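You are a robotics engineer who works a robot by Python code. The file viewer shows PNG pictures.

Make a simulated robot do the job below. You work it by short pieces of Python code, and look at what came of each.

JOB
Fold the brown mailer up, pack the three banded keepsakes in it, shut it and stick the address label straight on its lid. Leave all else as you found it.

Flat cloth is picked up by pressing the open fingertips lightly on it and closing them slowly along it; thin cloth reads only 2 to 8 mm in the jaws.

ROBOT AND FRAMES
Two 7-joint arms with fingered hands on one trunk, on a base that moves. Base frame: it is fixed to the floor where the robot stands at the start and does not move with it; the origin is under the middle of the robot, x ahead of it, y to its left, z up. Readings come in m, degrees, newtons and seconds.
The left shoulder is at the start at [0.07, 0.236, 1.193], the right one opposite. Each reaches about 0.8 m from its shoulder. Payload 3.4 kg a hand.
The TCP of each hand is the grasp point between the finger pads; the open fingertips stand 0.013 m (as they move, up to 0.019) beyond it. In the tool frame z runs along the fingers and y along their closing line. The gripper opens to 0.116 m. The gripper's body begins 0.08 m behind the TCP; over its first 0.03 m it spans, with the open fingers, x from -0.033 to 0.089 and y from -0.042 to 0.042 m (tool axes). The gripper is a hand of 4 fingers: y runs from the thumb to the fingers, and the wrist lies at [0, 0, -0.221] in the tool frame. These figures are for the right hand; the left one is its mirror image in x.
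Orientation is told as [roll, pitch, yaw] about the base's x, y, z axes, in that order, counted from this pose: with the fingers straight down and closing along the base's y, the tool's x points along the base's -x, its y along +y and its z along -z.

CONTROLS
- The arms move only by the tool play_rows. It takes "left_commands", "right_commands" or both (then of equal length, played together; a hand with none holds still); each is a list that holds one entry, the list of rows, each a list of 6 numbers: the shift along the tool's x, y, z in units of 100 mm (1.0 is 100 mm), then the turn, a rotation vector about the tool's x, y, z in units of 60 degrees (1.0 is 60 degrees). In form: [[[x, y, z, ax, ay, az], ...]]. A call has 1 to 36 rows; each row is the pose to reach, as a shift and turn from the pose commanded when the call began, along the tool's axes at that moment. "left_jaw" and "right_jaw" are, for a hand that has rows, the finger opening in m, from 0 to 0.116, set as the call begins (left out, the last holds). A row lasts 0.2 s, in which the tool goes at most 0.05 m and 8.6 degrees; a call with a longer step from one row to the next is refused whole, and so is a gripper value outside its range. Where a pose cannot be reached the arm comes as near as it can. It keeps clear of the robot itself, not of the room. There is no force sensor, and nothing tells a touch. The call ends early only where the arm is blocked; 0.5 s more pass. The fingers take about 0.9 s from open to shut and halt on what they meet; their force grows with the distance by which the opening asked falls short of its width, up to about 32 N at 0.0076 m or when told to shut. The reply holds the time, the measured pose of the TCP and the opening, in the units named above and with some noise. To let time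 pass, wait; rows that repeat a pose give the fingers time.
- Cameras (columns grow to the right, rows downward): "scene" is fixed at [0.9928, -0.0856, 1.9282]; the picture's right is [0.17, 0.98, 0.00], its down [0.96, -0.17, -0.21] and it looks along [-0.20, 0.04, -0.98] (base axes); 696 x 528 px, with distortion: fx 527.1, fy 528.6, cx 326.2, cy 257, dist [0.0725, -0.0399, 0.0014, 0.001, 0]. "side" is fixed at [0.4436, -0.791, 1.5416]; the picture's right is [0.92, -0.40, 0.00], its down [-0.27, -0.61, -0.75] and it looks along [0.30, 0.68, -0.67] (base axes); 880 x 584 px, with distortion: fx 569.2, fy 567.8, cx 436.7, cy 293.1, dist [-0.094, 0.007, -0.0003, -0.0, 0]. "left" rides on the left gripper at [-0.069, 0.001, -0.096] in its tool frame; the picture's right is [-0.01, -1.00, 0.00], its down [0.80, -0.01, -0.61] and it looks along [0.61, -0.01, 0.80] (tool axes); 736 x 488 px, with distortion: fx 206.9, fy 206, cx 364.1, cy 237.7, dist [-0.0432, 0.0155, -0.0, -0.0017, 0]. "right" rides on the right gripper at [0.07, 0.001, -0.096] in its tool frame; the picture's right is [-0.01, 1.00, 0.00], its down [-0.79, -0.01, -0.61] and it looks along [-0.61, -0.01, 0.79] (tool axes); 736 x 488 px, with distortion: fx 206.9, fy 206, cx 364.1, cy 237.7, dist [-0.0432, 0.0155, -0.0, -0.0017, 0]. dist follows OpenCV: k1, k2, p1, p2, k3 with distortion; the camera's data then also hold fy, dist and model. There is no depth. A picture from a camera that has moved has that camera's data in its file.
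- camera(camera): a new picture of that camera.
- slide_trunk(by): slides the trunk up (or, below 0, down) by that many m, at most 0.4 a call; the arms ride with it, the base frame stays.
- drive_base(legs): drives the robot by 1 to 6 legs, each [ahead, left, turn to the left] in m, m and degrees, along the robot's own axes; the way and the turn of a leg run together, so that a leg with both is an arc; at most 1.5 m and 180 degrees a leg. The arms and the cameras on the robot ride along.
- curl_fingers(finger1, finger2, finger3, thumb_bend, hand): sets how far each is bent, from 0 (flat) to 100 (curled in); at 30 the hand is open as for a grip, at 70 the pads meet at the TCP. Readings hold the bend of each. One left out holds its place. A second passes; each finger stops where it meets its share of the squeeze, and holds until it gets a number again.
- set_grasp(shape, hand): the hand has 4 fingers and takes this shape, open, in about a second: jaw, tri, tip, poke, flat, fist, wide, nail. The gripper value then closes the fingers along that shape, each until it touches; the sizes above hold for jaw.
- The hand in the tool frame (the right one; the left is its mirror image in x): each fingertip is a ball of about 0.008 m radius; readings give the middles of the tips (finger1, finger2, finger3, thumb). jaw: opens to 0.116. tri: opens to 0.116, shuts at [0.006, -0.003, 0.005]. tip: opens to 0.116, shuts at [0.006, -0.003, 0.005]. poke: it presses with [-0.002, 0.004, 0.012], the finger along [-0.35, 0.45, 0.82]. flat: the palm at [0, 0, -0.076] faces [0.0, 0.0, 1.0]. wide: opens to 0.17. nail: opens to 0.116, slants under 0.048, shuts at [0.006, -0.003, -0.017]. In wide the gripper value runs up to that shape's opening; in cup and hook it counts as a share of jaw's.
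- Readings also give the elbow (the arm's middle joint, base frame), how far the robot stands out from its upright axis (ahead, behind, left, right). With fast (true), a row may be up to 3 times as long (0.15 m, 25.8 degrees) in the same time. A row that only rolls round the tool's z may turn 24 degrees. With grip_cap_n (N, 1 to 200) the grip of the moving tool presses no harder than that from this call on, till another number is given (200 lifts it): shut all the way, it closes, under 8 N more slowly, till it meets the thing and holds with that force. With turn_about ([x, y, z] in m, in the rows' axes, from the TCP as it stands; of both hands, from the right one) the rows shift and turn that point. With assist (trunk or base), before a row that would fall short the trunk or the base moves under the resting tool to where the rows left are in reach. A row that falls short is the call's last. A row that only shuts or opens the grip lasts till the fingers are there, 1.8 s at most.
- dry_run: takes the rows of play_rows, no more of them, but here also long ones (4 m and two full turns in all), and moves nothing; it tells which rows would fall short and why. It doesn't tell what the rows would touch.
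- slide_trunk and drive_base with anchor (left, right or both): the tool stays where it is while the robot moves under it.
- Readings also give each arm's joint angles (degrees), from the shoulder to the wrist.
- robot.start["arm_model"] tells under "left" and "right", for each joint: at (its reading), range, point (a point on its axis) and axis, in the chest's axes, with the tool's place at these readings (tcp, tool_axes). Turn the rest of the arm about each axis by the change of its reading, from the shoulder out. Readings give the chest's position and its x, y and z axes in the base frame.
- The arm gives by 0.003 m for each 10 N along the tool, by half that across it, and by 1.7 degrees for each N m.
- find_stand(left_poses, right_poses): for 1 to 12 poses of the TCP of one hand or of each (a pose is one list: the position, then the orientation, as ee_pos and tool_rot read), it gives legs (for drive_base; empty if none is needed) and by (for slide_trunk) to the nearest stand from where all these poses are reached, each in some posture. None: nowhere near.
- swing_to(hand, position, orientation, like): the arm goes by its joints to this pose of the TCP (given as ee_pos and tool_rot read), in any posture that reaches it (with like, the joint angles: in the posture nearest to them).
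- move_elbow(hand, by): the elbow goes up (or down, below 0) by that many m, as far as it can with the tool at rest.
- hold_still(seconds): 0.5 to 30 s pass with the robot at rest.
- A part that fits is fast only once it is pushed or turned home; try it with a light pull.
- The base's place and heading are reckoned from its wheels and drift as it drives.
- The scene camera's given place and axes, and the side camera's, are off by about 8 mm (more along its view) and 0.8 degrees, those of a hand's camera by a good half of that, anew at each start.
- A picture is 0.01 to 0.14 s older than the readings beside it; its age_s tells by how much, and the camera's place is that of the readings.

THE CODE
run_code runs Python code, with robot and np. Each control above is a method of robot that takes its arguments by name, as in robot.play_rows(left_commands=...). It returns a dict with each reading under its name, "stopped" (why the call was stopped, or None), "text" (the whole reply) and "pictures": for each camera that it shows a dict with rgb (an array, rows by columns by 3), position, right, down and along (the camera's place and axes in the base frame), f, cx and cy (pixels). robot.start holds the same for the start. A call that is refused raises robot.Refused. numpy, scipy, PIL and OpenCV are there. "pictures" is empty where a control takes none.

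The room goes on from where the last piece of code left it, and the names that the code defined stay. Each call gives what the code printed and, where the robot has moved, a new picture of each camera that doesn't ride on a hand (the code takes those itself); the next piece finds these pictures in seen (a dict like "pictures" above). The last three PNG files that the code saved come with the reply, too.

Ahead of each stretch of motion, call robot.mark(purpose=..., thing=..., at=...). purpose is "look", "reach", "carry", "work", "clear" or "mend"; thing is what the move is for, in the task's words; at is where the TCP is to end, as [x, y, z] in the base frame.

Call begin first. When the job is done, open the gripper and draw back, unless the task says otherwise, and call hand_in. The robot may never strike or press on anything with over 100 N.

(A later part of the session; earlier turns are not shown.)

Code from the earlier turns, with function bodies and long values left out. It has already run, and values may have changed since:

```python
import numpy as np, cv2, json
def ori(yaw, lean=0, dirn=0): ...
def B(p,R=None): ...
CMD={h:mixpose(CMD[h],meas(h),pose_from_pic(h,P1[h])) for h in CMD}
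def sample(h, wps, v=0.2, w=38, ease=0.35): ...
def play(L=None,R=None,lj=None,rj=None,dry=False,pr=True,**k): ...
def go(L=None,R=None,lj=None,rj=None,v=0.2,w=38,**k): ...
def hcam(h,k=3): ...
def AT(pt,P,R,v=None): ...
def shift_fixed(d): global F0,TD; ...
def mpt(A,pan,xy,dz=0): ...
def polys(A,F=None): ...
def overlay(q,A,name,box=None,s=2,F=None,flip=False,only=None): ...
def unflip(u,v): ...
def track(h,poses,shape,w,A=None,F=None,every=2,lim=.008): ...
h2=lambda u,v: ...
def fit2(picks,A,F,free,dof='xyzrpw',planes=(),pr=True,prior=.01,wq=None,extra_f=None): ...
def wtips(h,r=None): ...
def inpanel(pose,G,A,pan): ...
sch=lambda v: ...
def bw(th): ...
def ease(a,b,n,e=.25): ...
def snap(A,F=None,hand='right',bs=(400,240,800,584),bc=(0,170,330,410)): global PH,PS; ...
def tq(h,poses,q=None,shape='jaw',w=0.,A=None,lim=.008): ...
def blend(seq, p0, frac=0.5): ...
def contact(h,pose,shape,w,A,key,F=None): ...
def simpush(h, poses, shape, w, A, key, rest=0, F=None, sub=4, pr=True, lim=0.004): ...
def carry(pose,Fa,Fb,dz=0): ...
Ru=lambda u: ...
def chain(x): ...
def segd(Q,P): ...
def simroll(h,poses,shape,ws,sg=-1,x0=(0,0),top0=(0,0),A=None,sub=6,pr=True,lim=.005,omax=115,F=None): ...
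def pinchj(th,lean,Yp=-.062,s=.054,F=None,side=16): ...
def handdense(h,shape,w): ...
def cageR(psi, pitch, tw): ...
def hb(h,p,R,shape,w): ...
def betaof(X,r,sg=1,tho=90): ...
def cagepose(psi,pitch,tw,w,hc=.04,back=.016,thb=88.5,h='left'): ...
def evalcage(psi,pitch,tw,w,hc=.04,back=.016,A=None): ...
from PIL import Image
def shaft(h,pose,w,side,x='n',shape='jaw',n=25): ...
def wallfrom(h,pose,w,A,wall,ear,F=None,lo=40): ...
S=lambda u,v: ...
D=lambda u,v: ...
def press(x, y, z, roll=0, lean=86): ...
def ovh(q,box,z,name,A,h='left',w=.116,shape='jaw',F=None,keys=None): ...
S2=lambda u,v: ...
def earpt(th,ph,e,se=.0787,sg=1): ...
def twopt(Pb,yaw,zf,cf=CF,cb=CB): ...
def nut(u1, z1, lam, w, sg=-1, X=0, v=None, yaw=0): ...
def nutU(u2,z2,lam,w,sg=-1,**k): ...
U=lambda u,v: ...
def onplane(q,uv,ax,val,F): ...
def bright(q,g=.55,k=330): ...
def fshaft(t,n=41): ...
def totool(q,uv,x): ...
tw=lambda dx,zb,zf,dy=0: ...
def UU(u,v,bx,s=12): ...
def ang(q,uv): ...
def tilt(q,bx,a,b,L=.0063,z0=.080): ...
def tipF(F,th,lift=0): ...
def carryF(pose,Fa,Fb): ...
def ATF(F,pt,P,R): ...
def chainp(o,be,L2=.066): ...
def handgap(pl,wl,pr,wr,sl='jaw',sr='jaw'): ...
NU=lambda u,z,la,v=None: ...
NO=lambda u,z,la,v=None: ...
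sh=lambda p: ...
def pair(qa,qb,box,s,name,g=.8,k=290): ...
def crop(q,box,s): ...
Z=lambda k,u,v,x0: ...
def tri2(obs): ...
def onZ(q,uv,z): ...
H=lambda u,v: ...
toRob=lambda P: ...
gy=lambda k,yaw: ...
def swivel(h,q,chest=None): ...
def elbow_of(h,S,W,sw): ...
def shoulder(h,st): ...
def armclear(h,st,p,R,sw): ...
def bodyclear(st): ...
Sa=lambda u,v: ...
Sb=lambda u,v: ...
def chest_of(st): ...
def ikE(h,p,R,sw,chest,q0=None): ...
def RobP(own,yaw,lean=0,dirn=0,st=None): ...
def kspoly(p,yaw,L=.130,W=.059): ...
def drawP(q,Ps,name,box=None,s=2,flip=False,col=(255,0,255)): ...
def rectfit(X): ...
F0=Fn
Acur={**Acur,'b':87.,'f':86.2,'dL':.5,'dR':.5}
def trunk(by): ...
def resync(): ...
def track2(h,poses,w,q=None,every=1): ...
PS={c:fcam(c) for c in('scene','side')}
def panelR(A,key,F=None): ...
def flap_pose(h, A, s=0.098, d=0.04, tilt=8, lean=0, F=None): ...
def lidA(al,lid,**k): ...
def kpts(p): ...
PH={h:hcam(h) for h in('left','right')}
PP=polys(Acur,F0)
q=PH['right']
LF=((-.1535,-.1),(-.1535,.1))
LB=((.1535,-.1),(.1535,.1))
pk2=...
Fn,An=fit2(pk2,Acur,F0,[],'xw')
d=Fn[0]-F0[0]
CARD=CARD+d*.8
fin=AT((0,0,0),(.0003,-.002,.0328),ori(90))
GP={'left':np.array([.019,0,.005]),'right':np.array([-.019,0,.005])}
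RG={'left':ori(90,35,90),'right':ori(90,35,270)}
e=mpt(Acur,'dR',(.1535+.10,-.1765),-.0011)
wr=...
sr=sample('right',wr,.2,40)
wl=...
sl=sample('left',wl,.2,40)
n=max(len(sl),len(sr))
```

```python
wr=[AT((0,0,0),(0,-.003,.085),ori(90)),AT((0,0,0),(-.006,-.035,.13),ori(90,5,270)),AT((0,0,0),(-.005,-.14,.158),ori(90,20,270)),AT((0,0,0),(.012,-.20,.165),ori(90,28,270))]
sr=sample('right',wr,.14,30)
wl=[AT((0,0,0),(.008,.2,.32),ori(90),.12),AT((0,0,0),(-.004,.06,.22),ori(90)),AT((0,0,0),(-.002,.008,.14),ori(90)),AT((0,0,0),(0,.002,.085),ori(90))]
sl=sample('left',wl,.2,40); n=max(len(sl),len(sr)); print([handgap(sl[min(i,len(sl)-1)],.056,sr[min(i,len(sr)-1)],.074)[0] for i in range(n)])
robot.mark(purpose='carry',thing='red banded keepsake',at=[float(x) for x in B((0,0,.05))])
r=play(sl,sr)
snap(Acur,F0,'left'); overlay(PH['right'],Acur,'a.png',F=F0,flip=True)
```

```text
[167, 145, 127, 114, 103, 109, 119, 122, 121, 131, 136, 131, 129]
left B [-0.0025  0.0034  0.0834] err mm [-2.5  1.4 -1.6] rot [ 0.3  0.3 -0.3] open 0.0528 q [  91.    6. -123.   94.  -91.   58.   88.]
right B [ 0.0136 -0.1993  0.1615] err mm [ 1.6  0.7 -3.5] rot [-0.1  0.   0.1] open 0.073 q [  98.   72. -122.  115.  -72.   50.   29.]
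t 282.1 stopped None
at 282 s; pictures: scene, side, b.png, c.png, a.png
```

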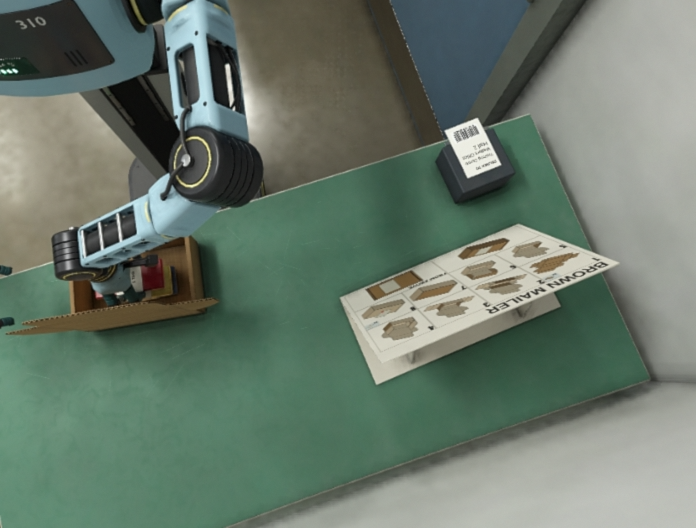

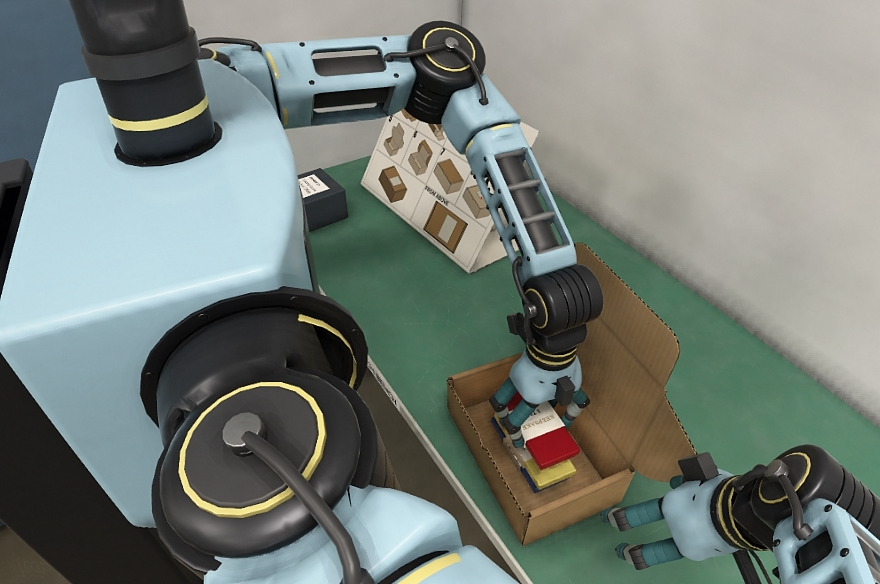

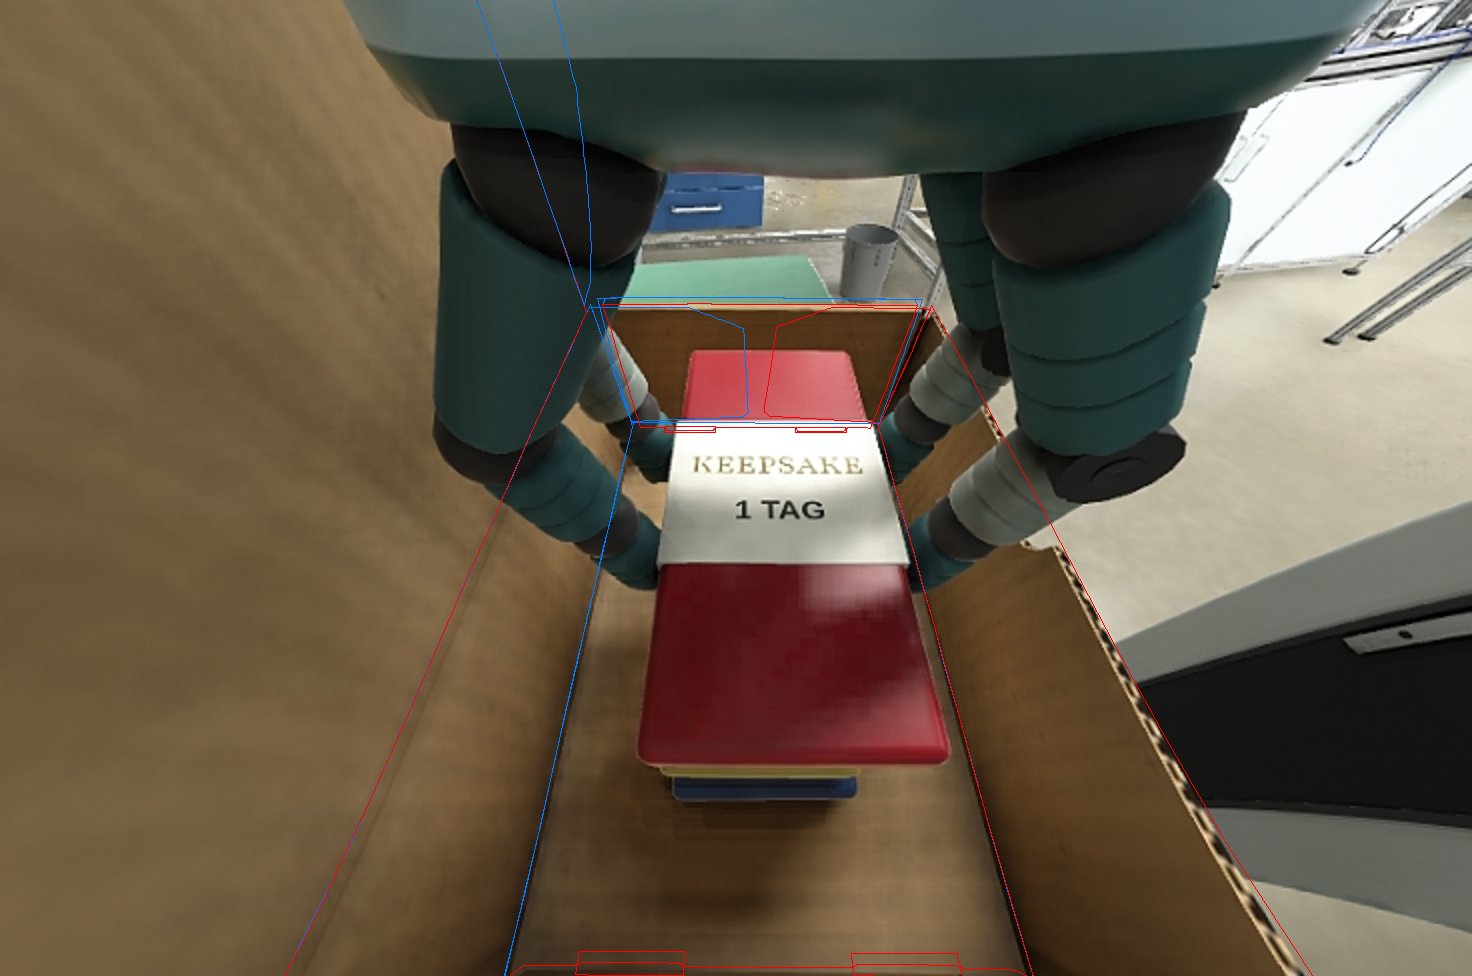

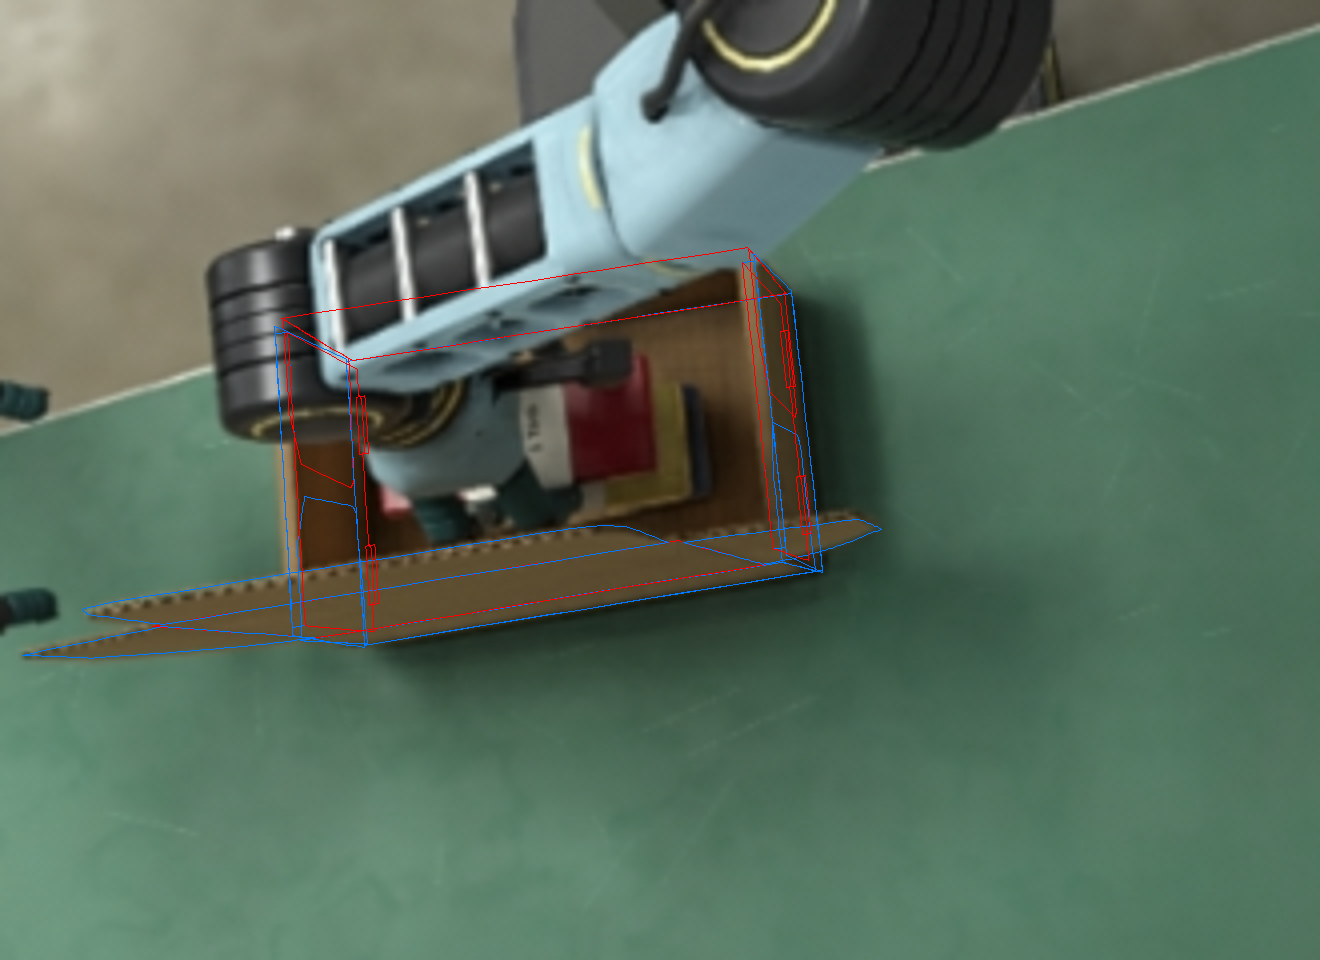

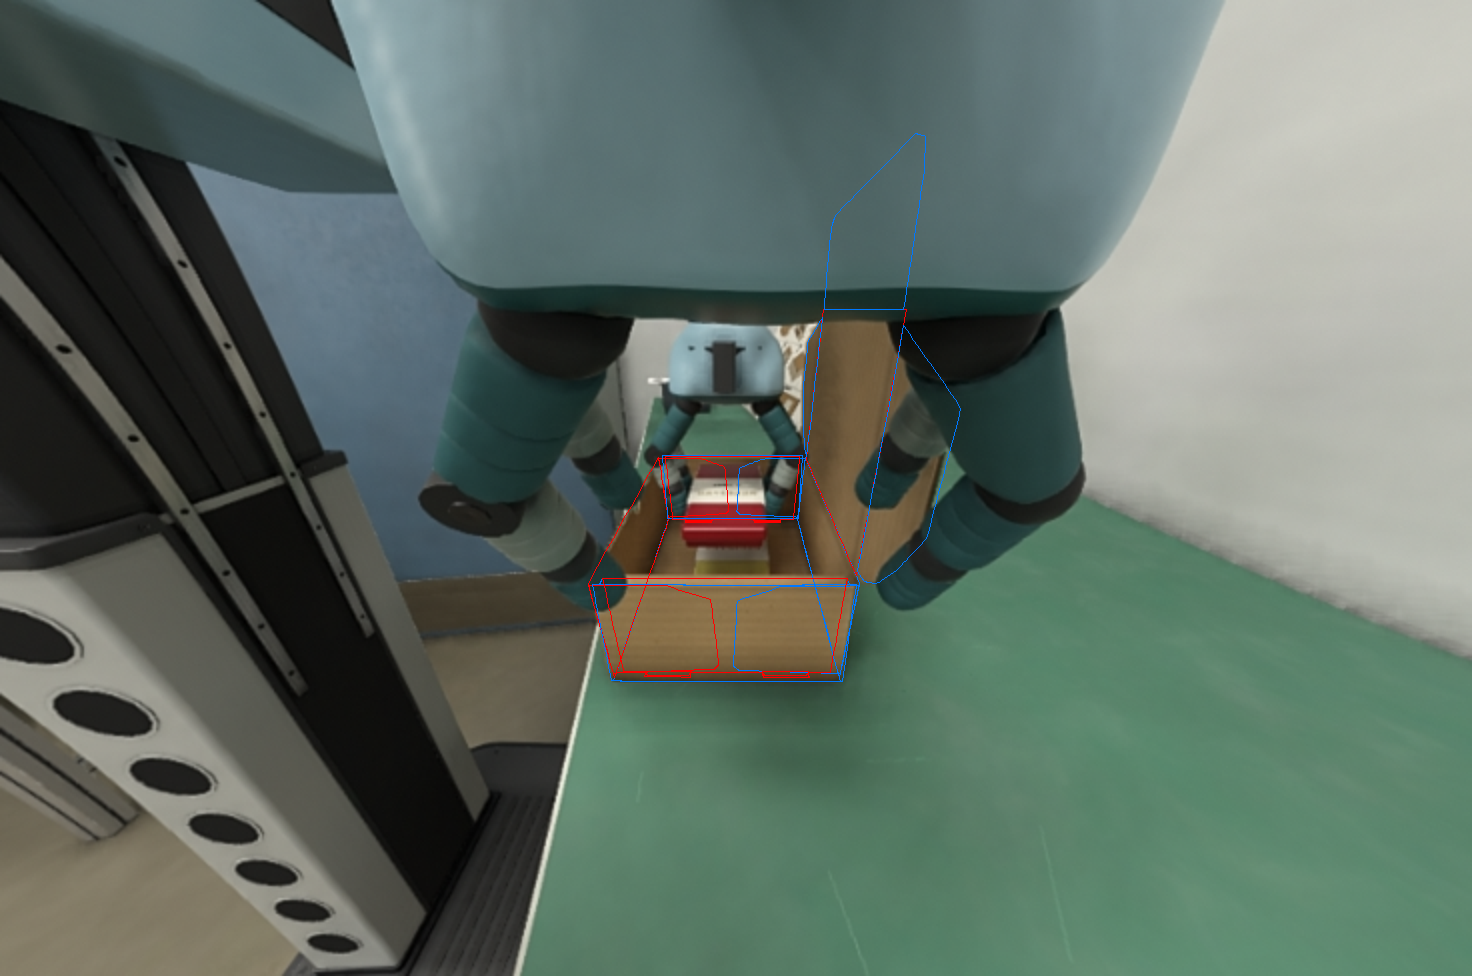

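```python
fin=AT((0,0,0),(.003,.002,.0505),ori(90))
wr=[AT((0,0,0),(.05,-.223,.169),ori(90,33,270)),AT(GP['right'],(e[0]-.001,-.207,e[2]+.003),RG['right'])]
sr=sample('right',wr,.09,30); track('right',sr,'jaw',.03,Acur,F0,every=1,lim=.015)
r=play(sample('left',[fin],.05),sr,rj=0.)
r=play(L=[fin],lj=.074)
print(((wtips('left')-F0[0])@F0[1]).round(4),r['right_fingertips'])
snap(Acur,F0,'left'); overlay(PH['right'],Acur,'a.png',F=F0,flip=True)
```

```text
r 0 [  98.   72. -121.  113.  -70.   51.   27.] 0.0 0.0 []
  r 1 [  97.   72. -121.  110.  -67.   51.   23.] 0.0 0.0 []
  r 2 [  96.   71. -119.  106.  -62.   52.   18.] 0.0 0.0 []
  r 3 [  94.   69. -118.  101.  -58.   53.   14.] 0.0 0.0 []
  r 4 [  93.   67. -117.   97.  -55.   54.   11.] 0.0 0.0 []
  r 5 [  93.   65. -116.   93.  -52.   55.    9.] 0.0 0.0 []
  r 6 [  92.   64. -115.   92.  -52.   56.    8.] 0.0 0.0 []
left B [0.002  0.004  0.0486] err mm [-1.   2.  -1.9] rot [ 0.3  0.3 -0.3] open 0.0528 q [  86.    4. -125.   88.  -93.   55.   86.]
right B [ 0.0841 -0.2231  0.1708] err mm [ 0.4  2.3 -3. ] rot [ 0.   0.1 -0. ] open 0.0195 q [  92.   64. -115.   93.  -53.   55.    9.]
t 284.2 stopped None
left B [0.0028 0.0031 0.0493] err mm [-0.2  1.1 -1.2] rot [ 0.3  0.3 -0.3] open 0.0742 q [  86.    4. -125.   88.  -93.   55.   86.]
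right B [ 0.0842 -0.2231  0.1708] err mm [ 0.5  2.3 -3. ] rot [-0.1  0.2  0. ] open 0.0 q [  92.   64. -115.   93.  -53.   55.    9.]
t 285.6 stopped None
[[-0.0429  0.0227  0.045 ]
 [-0.0422 -0.0157  0.0449]
 [ 0.0476 -0.0159  0.0435]
 [ 0.0479  0.0211  0.0446]] [[0.0192, 0.006, 0.004], [-0.0192, 0.0058, 0.0033], [-0.0193, -0.0047, 0.0039], [0.019, -0.0042, 0.0041]]
at 286 s; pictures: scene, side, b.png, c.png, a.png
```

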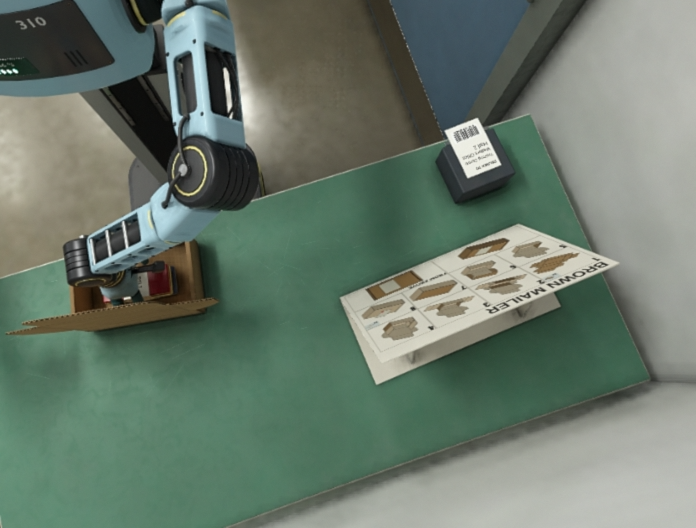

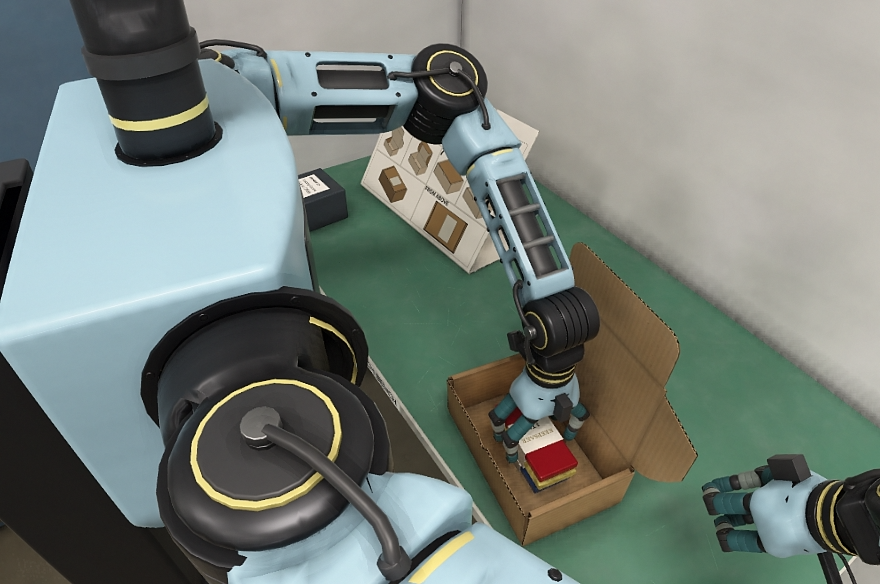

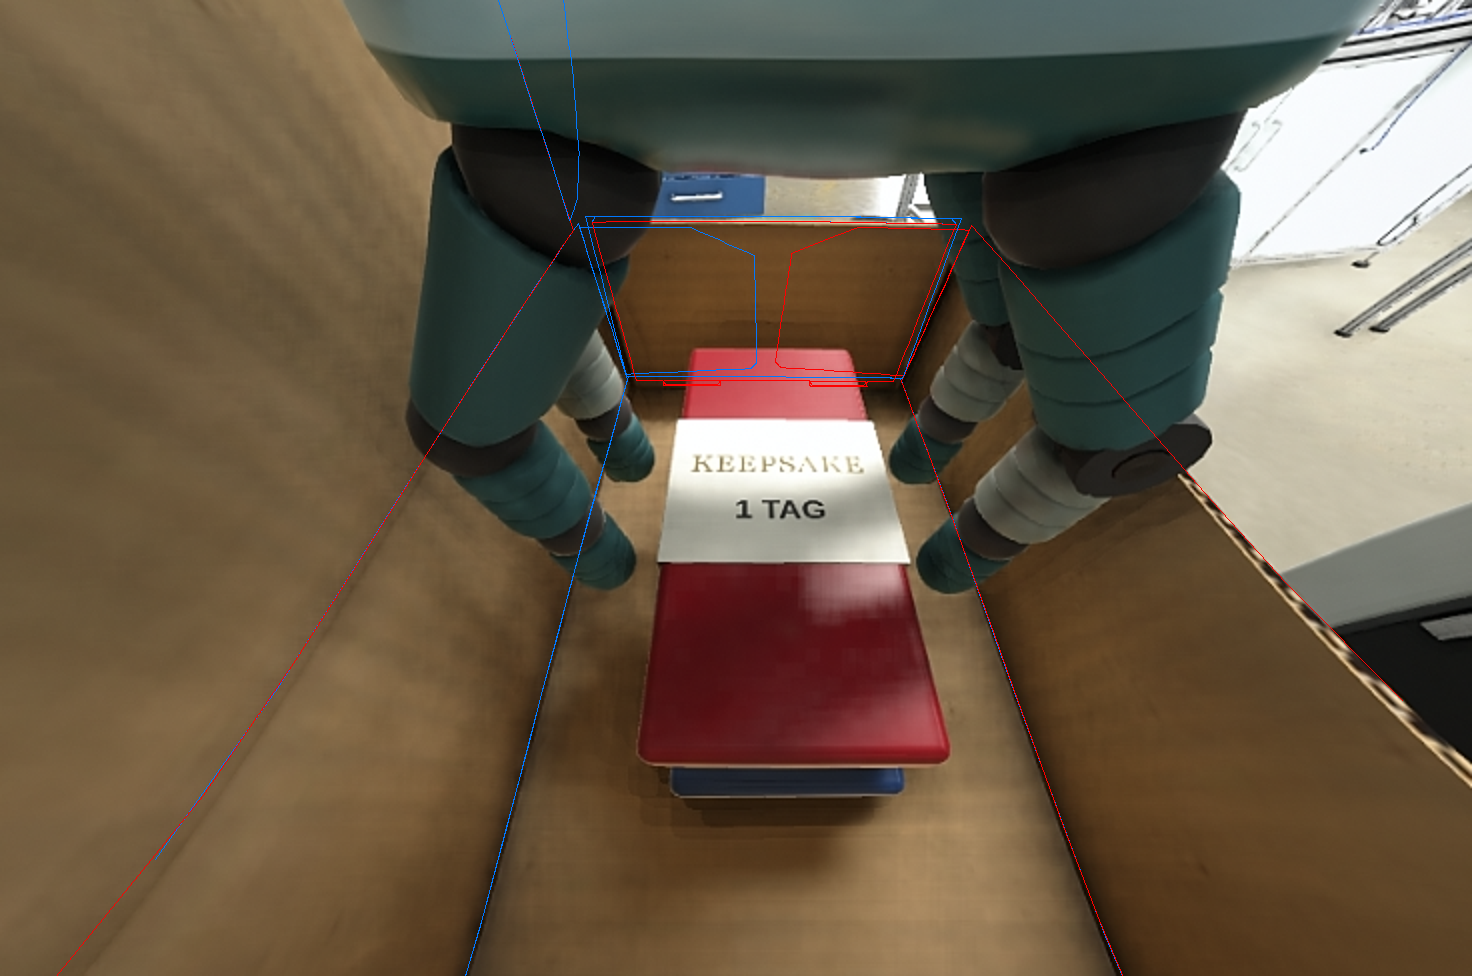

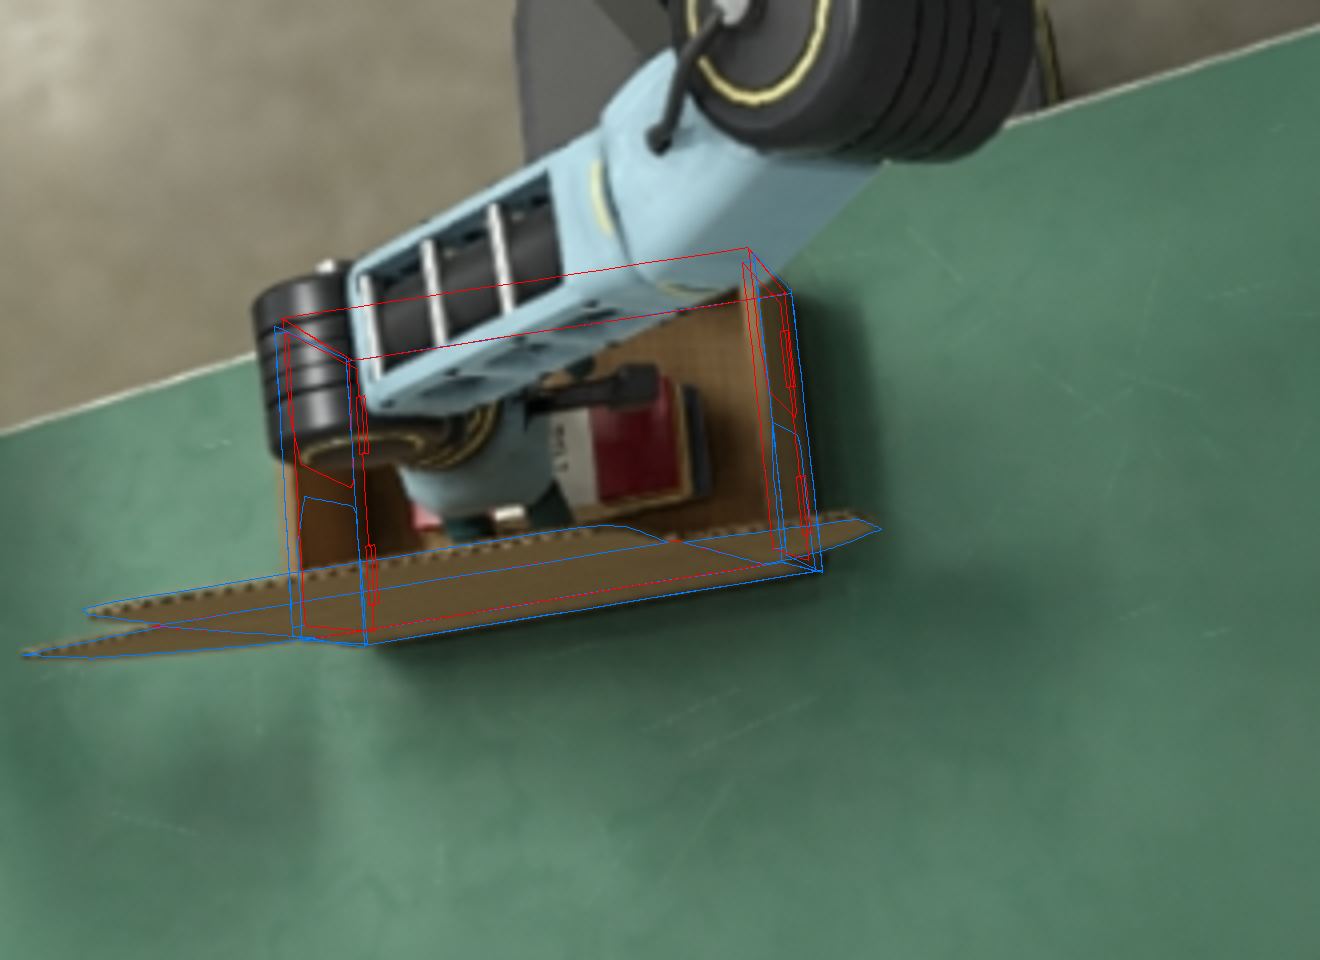

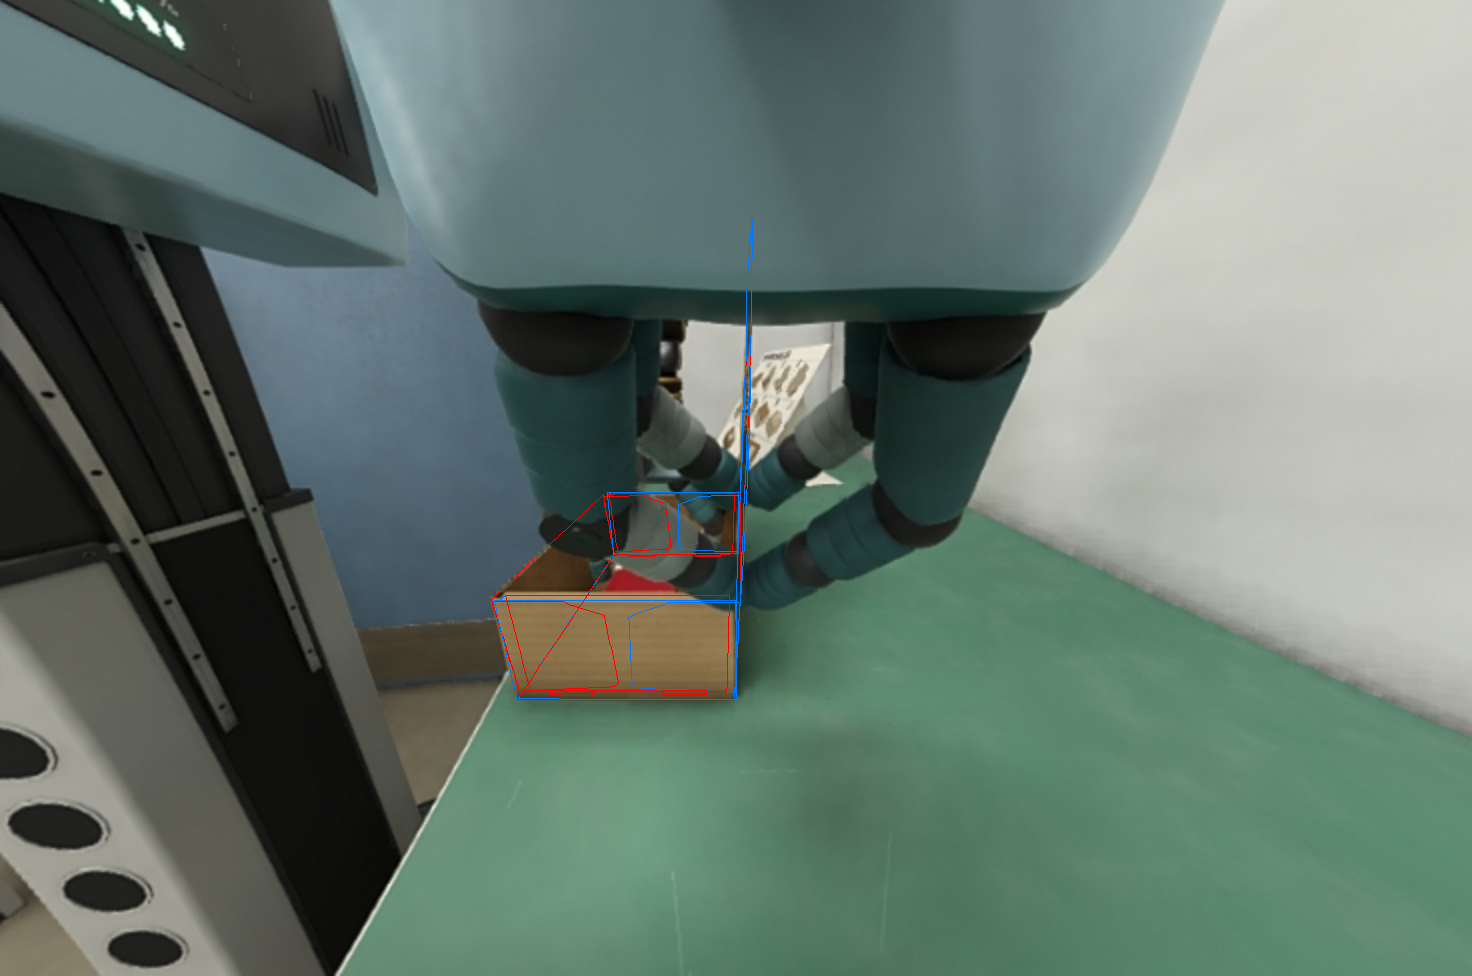

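```python
wl1=[AT((0,0,0),(.001,.004,.09),ori(90)),AT((0,0,0),(-.006,.035,.13),ori(90,5,90)),AT((0,0,0),(-.006,.12,.155),ori(90,17,90))]
s1=sample('left',wl1,.18,38); track('left',s1,'jaw',.074,Acur,F0,every=1,lim=.015)
wl2=[AT((0,0,0),(.008,.195,.163),ori(90,27,90)),AT((0,0,0),(.048,.223,.168),ori(90,33,90)),AT(GP['left'],(e[0],.205,e[2]+.001),RG['left'])]
robot.mark(purpose='reach',thing='dust flaps of the mailer lid',at=[float(x) for x in wl2[-1][0]])
r=play(L=s1)
s2=sample('left',wl2,.13,30); track2('left',s2,.04)
r=play(L=s2,lj=0.)
snap(Acur,F0,'left'); print(r['left_fingertips'],r['left_opening'])
```

```text
l 0 [  87.    5. -124.   89.  -93.   56.   86.] 0.0 0.0 ['b:mid-c 15', 'lid:mid-n 9']
  l 1 [  91.    7. -122.   94.  -91.   58.   87.] 0.0 0.0 ['lid:mid-n 12']
  l 2 [  95.   14. -121.  103.  -91.   57.   88.] 0.0 0.0 []
  l 3 [  98.   24. -122.  111.  -92.   54.   85.] 0.0 0.0 []
  l 4 [ 100.   35. -123.  117.  -92.   50.   79.] 0.0 0.0 []
  l 5 [ 101.   44. -124.  120.  -91.   48.   72.] 0.0 0.0 []
  l 6 [ 101.   47. -125.  121.  -91.   47.   70.] 0.0 0.0 []
left B [-0.0066  0.1208  0.1559] err mm [-0.6  0.8  0.9] rot [ 0.2 -0.   0. ] open 0.0742 q [ 100.   48. -124.  121.  -92.   48.   70.]
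right B [ 0.0843 -0.2227  0.1707] err mm [ 0.6  2.7 -3.1] rot [-0.1  0.2  0. ] open 0.0 q [  91.   64. -115.   92.  -52.   55.    9.]
t 287.6 stopped None
  l 0 [ 100.   49. -124.  121.  -91.   47.   68.] 0.0 sw 108 d 0.336 card cam 256 lid mid-c 30 wall drum 437
  l 1 [ 100.   54. -125.  121.  -89.   46.   62.] 0.0 sw 107 d 0.333 card cam 240 lid mid-c 29 wall drum 433
  l 2 [ 100.   60. -125.  121.  -85.   46.   53.] 0.0 sw 106 d 0.335 card cam 220 lid mid-n 26 wall drum 424
  l 3 [  99.   66. -124.  119.  -79.   46.   43.] 0.0 sw 105 d 0.344 card cam 199 lid mid-n 23 wall drum 412
  l 4 [  97.   69. -122.  115.  -72.   47.   32.] 0.0 sw 105 d 0.361 card cam 177 lid mid-n 26 wall drum 394
  l 5 [  95.   68. -120.  109.  -65.   48.   24.] 0.0 sw 105 d 0.384 card cam 154 lid tip-n 24 wall drum 372
  l 6 [  93.   66. -117.  102.  -59.   50.   18.] 0.0 sw 106 d 0.408 card cam 135 lid tip-n 20 wall drum 348
  l 7 [  92.   63. -116.   97.  -55.   51.   15.] 0.0 sw 106 d 0.425 card cam 121 lid tip-n 27 wall drum 329
  l 8 [  91.   62. -115.   96.  -54.   51.   14.] 0.0 sw 106 d 0.431 card cam 117 lid tip-n 31 wall drum 323
left B [0.0816 0.2238 0.1706] err mm [-3.   0.4 -1.2] rot [0.4 0.3 0.1] open 0.0 q [  90.   63. -113.   97.  -56.   52.   16.]
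right B [ 0.0845 -0.2223  0.171 ] err mm [ 0.8  3.1 -2.8] rot [-0.1  0.2  0. ] open 0.0 q [  91.   64. -115.   93.  -52.   55.    9.]
t 290.9 stopped None
[[-0.019, 0.0059, 0.0048], [0.0186, 0.0041, 0.0048], [0.0196, -0.0065, 0.0039], [-0.0199, -0.0037, 0.0035]] 0.0
at 291 s; pictures: scene, side, b.png, a.png, c.png
```

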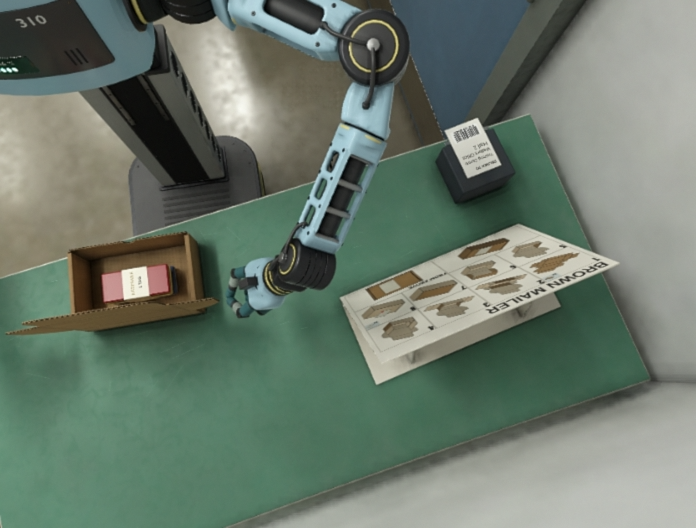

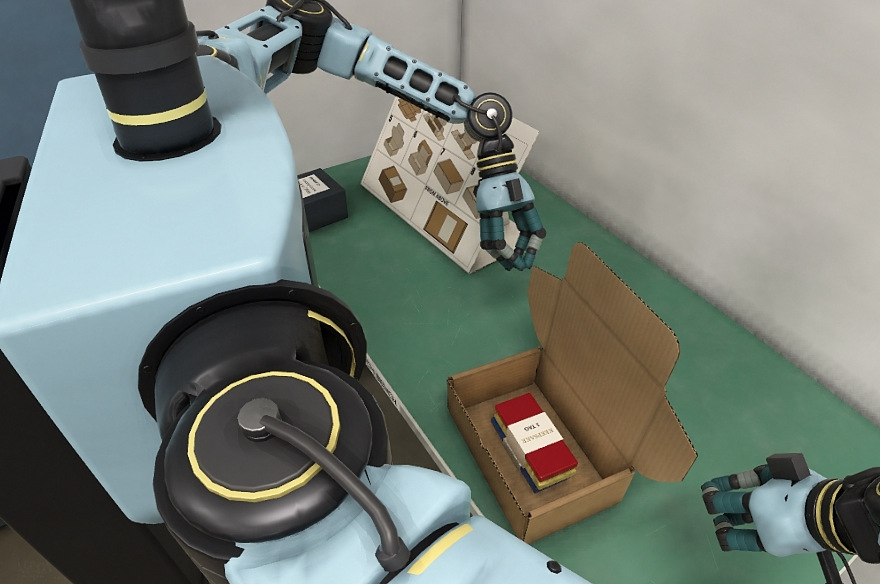

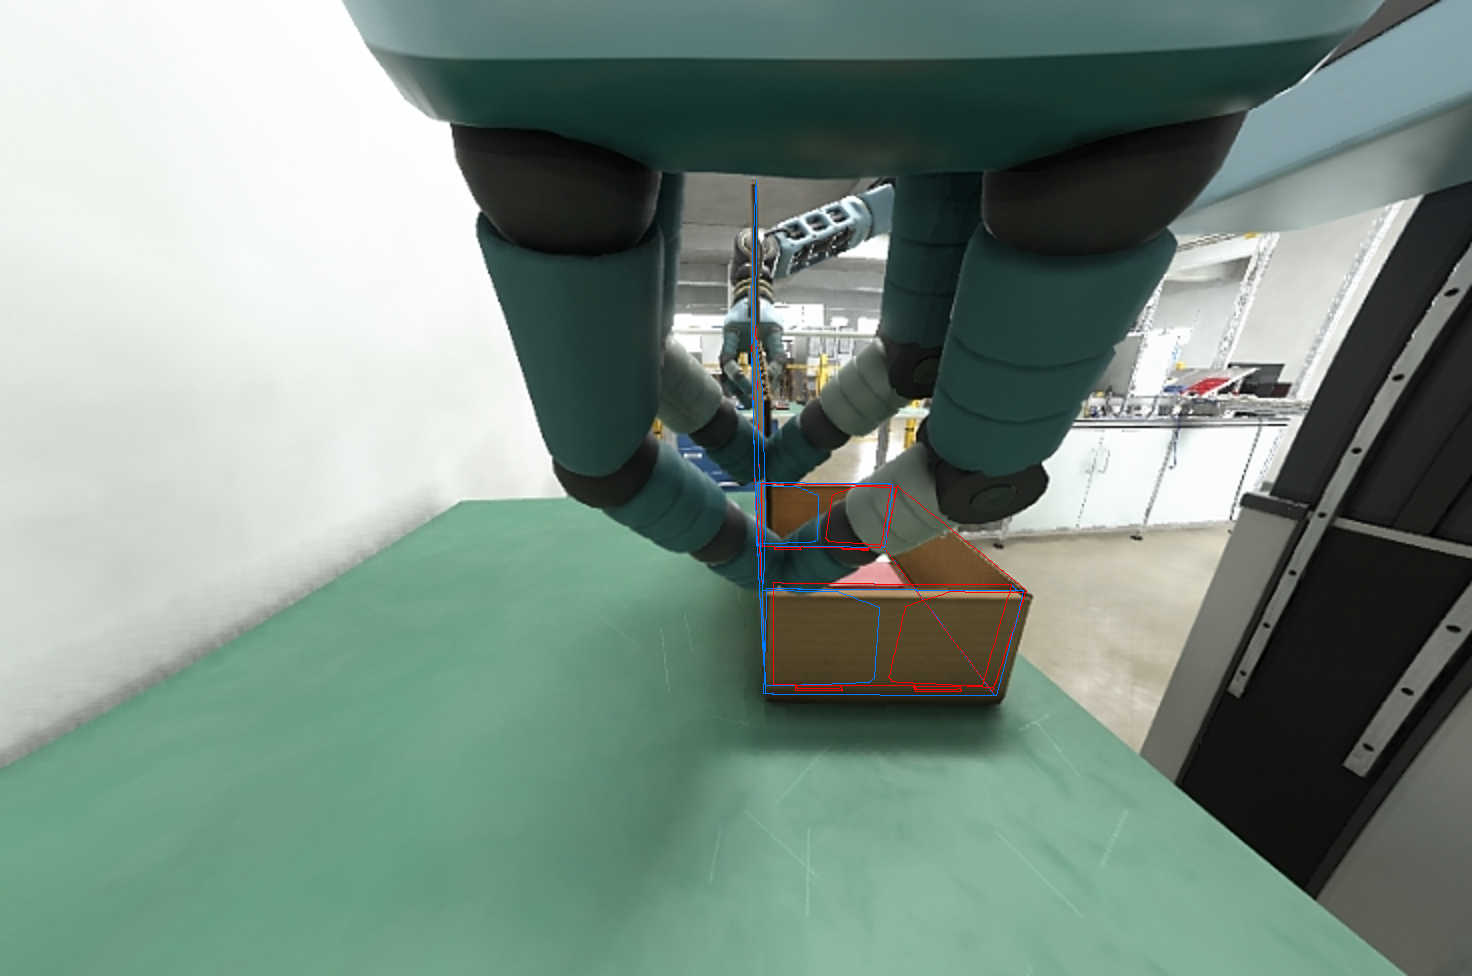

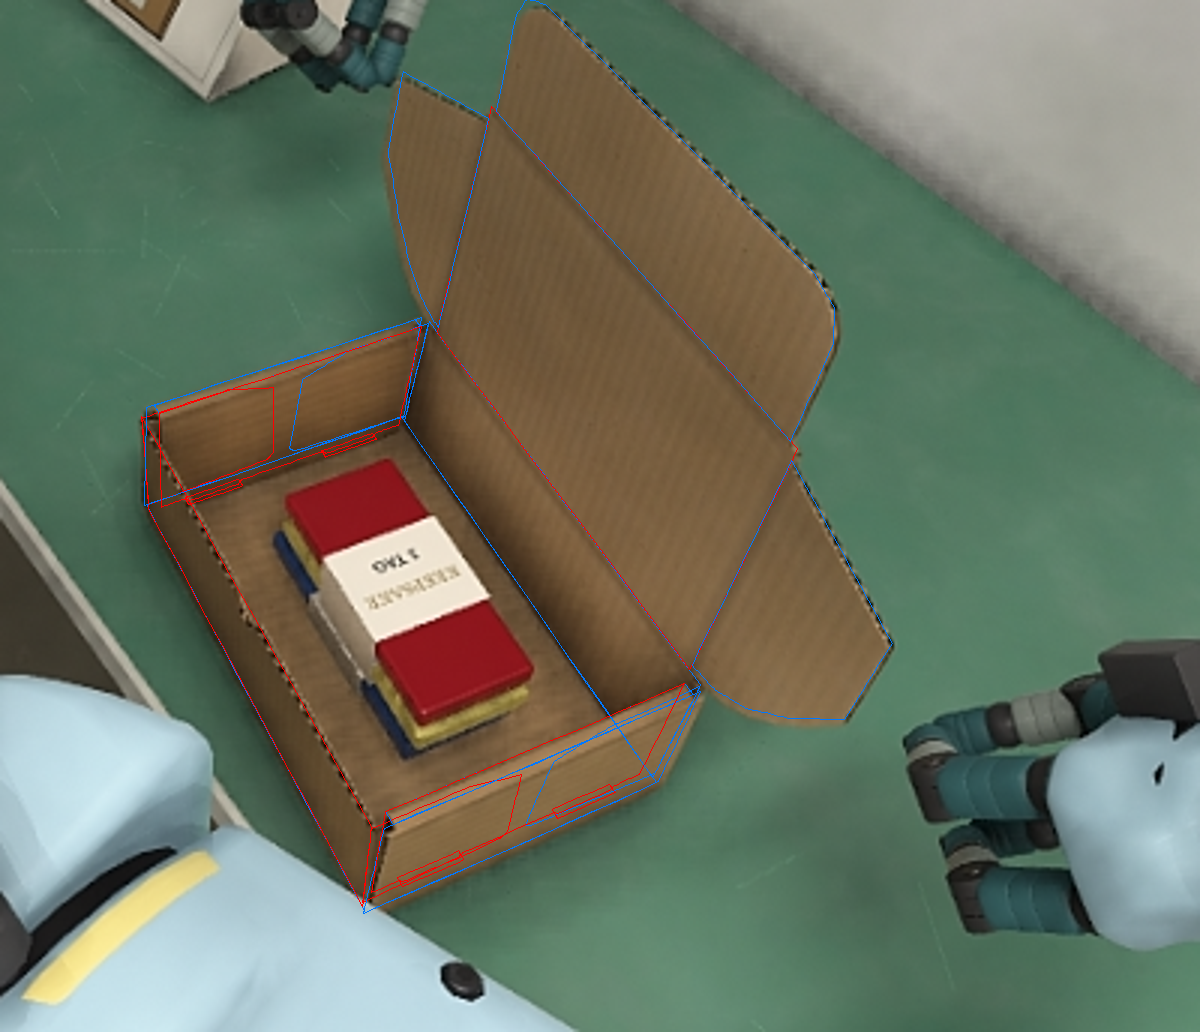

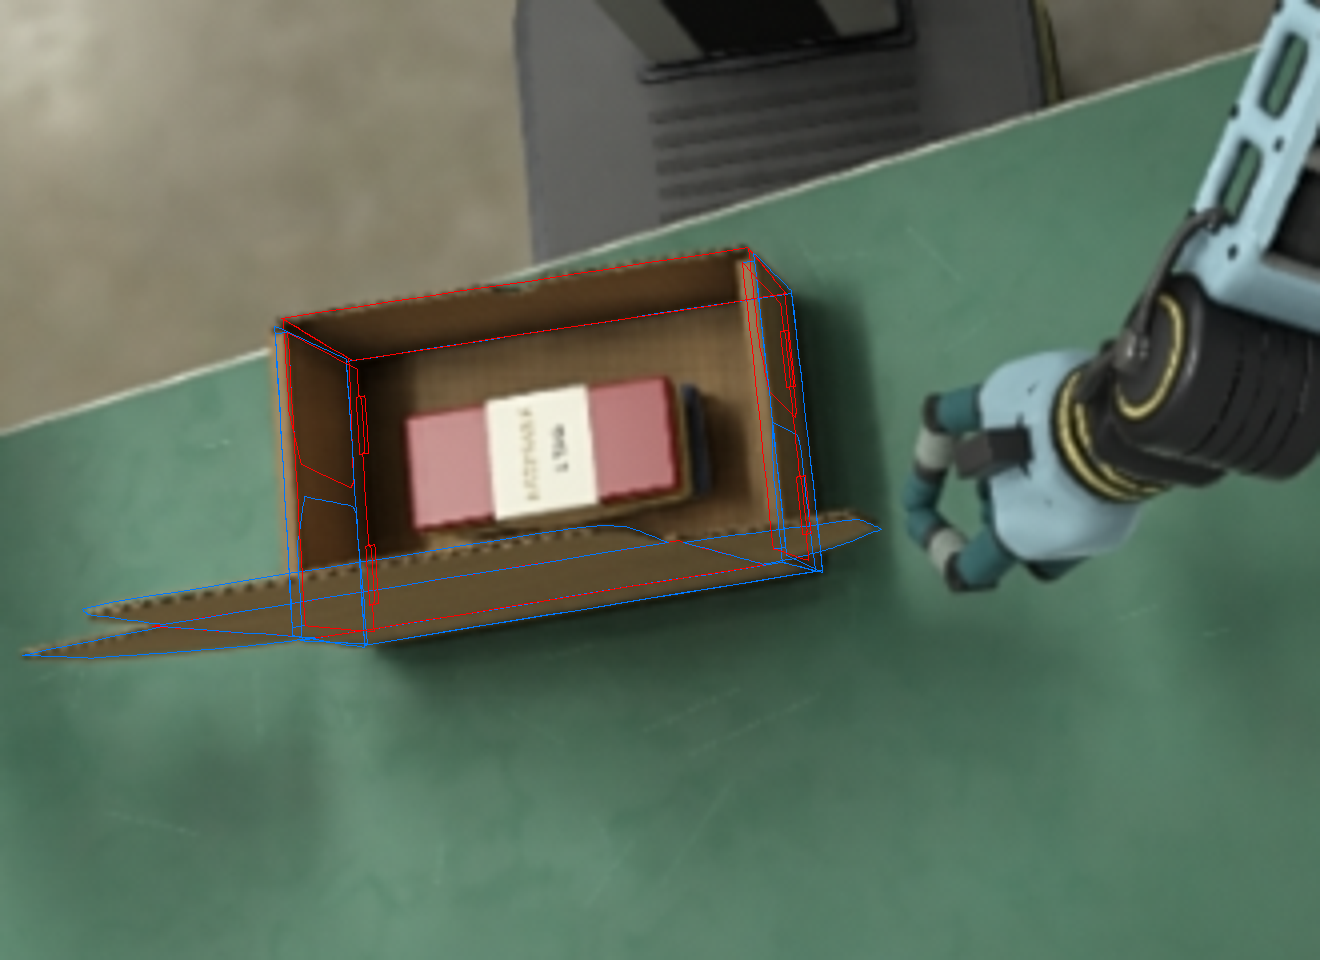

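```python
PH={h:hcam(h,6) for h in('left','right')}
def fz(q,box,s): return Image.fromarray(q['rgb']).rotate(180).crop(box).resize(((box[2]-box[0])*s,(box[3]-box[1])*s),Image.BICUBIC)
im=Image.new('RGB',(1600,1300)); im.paste(fz(PH['left'],(342,140,422,270),10),(0,0)); im.paste(fz(PH['right'],(332,150,412,280),10),(800,0)); im.save('a.png')
im=Image.new('RGB',(1600,1200)); im.paste(fz(PH['left'],(360,230,530,365),4),(0,0)); im.paste(fz(PH['right'],(235,230,405,365),4),(800,0))
im.paste(crop(PS['side'],(490,240,590,330),6),(0,600)); im.paste(crop(PS['side'],(660,430,760,520),6),(800,600)); im.save('b.png')
```

```text
at 291 s; pictures: a.png, b.png
```

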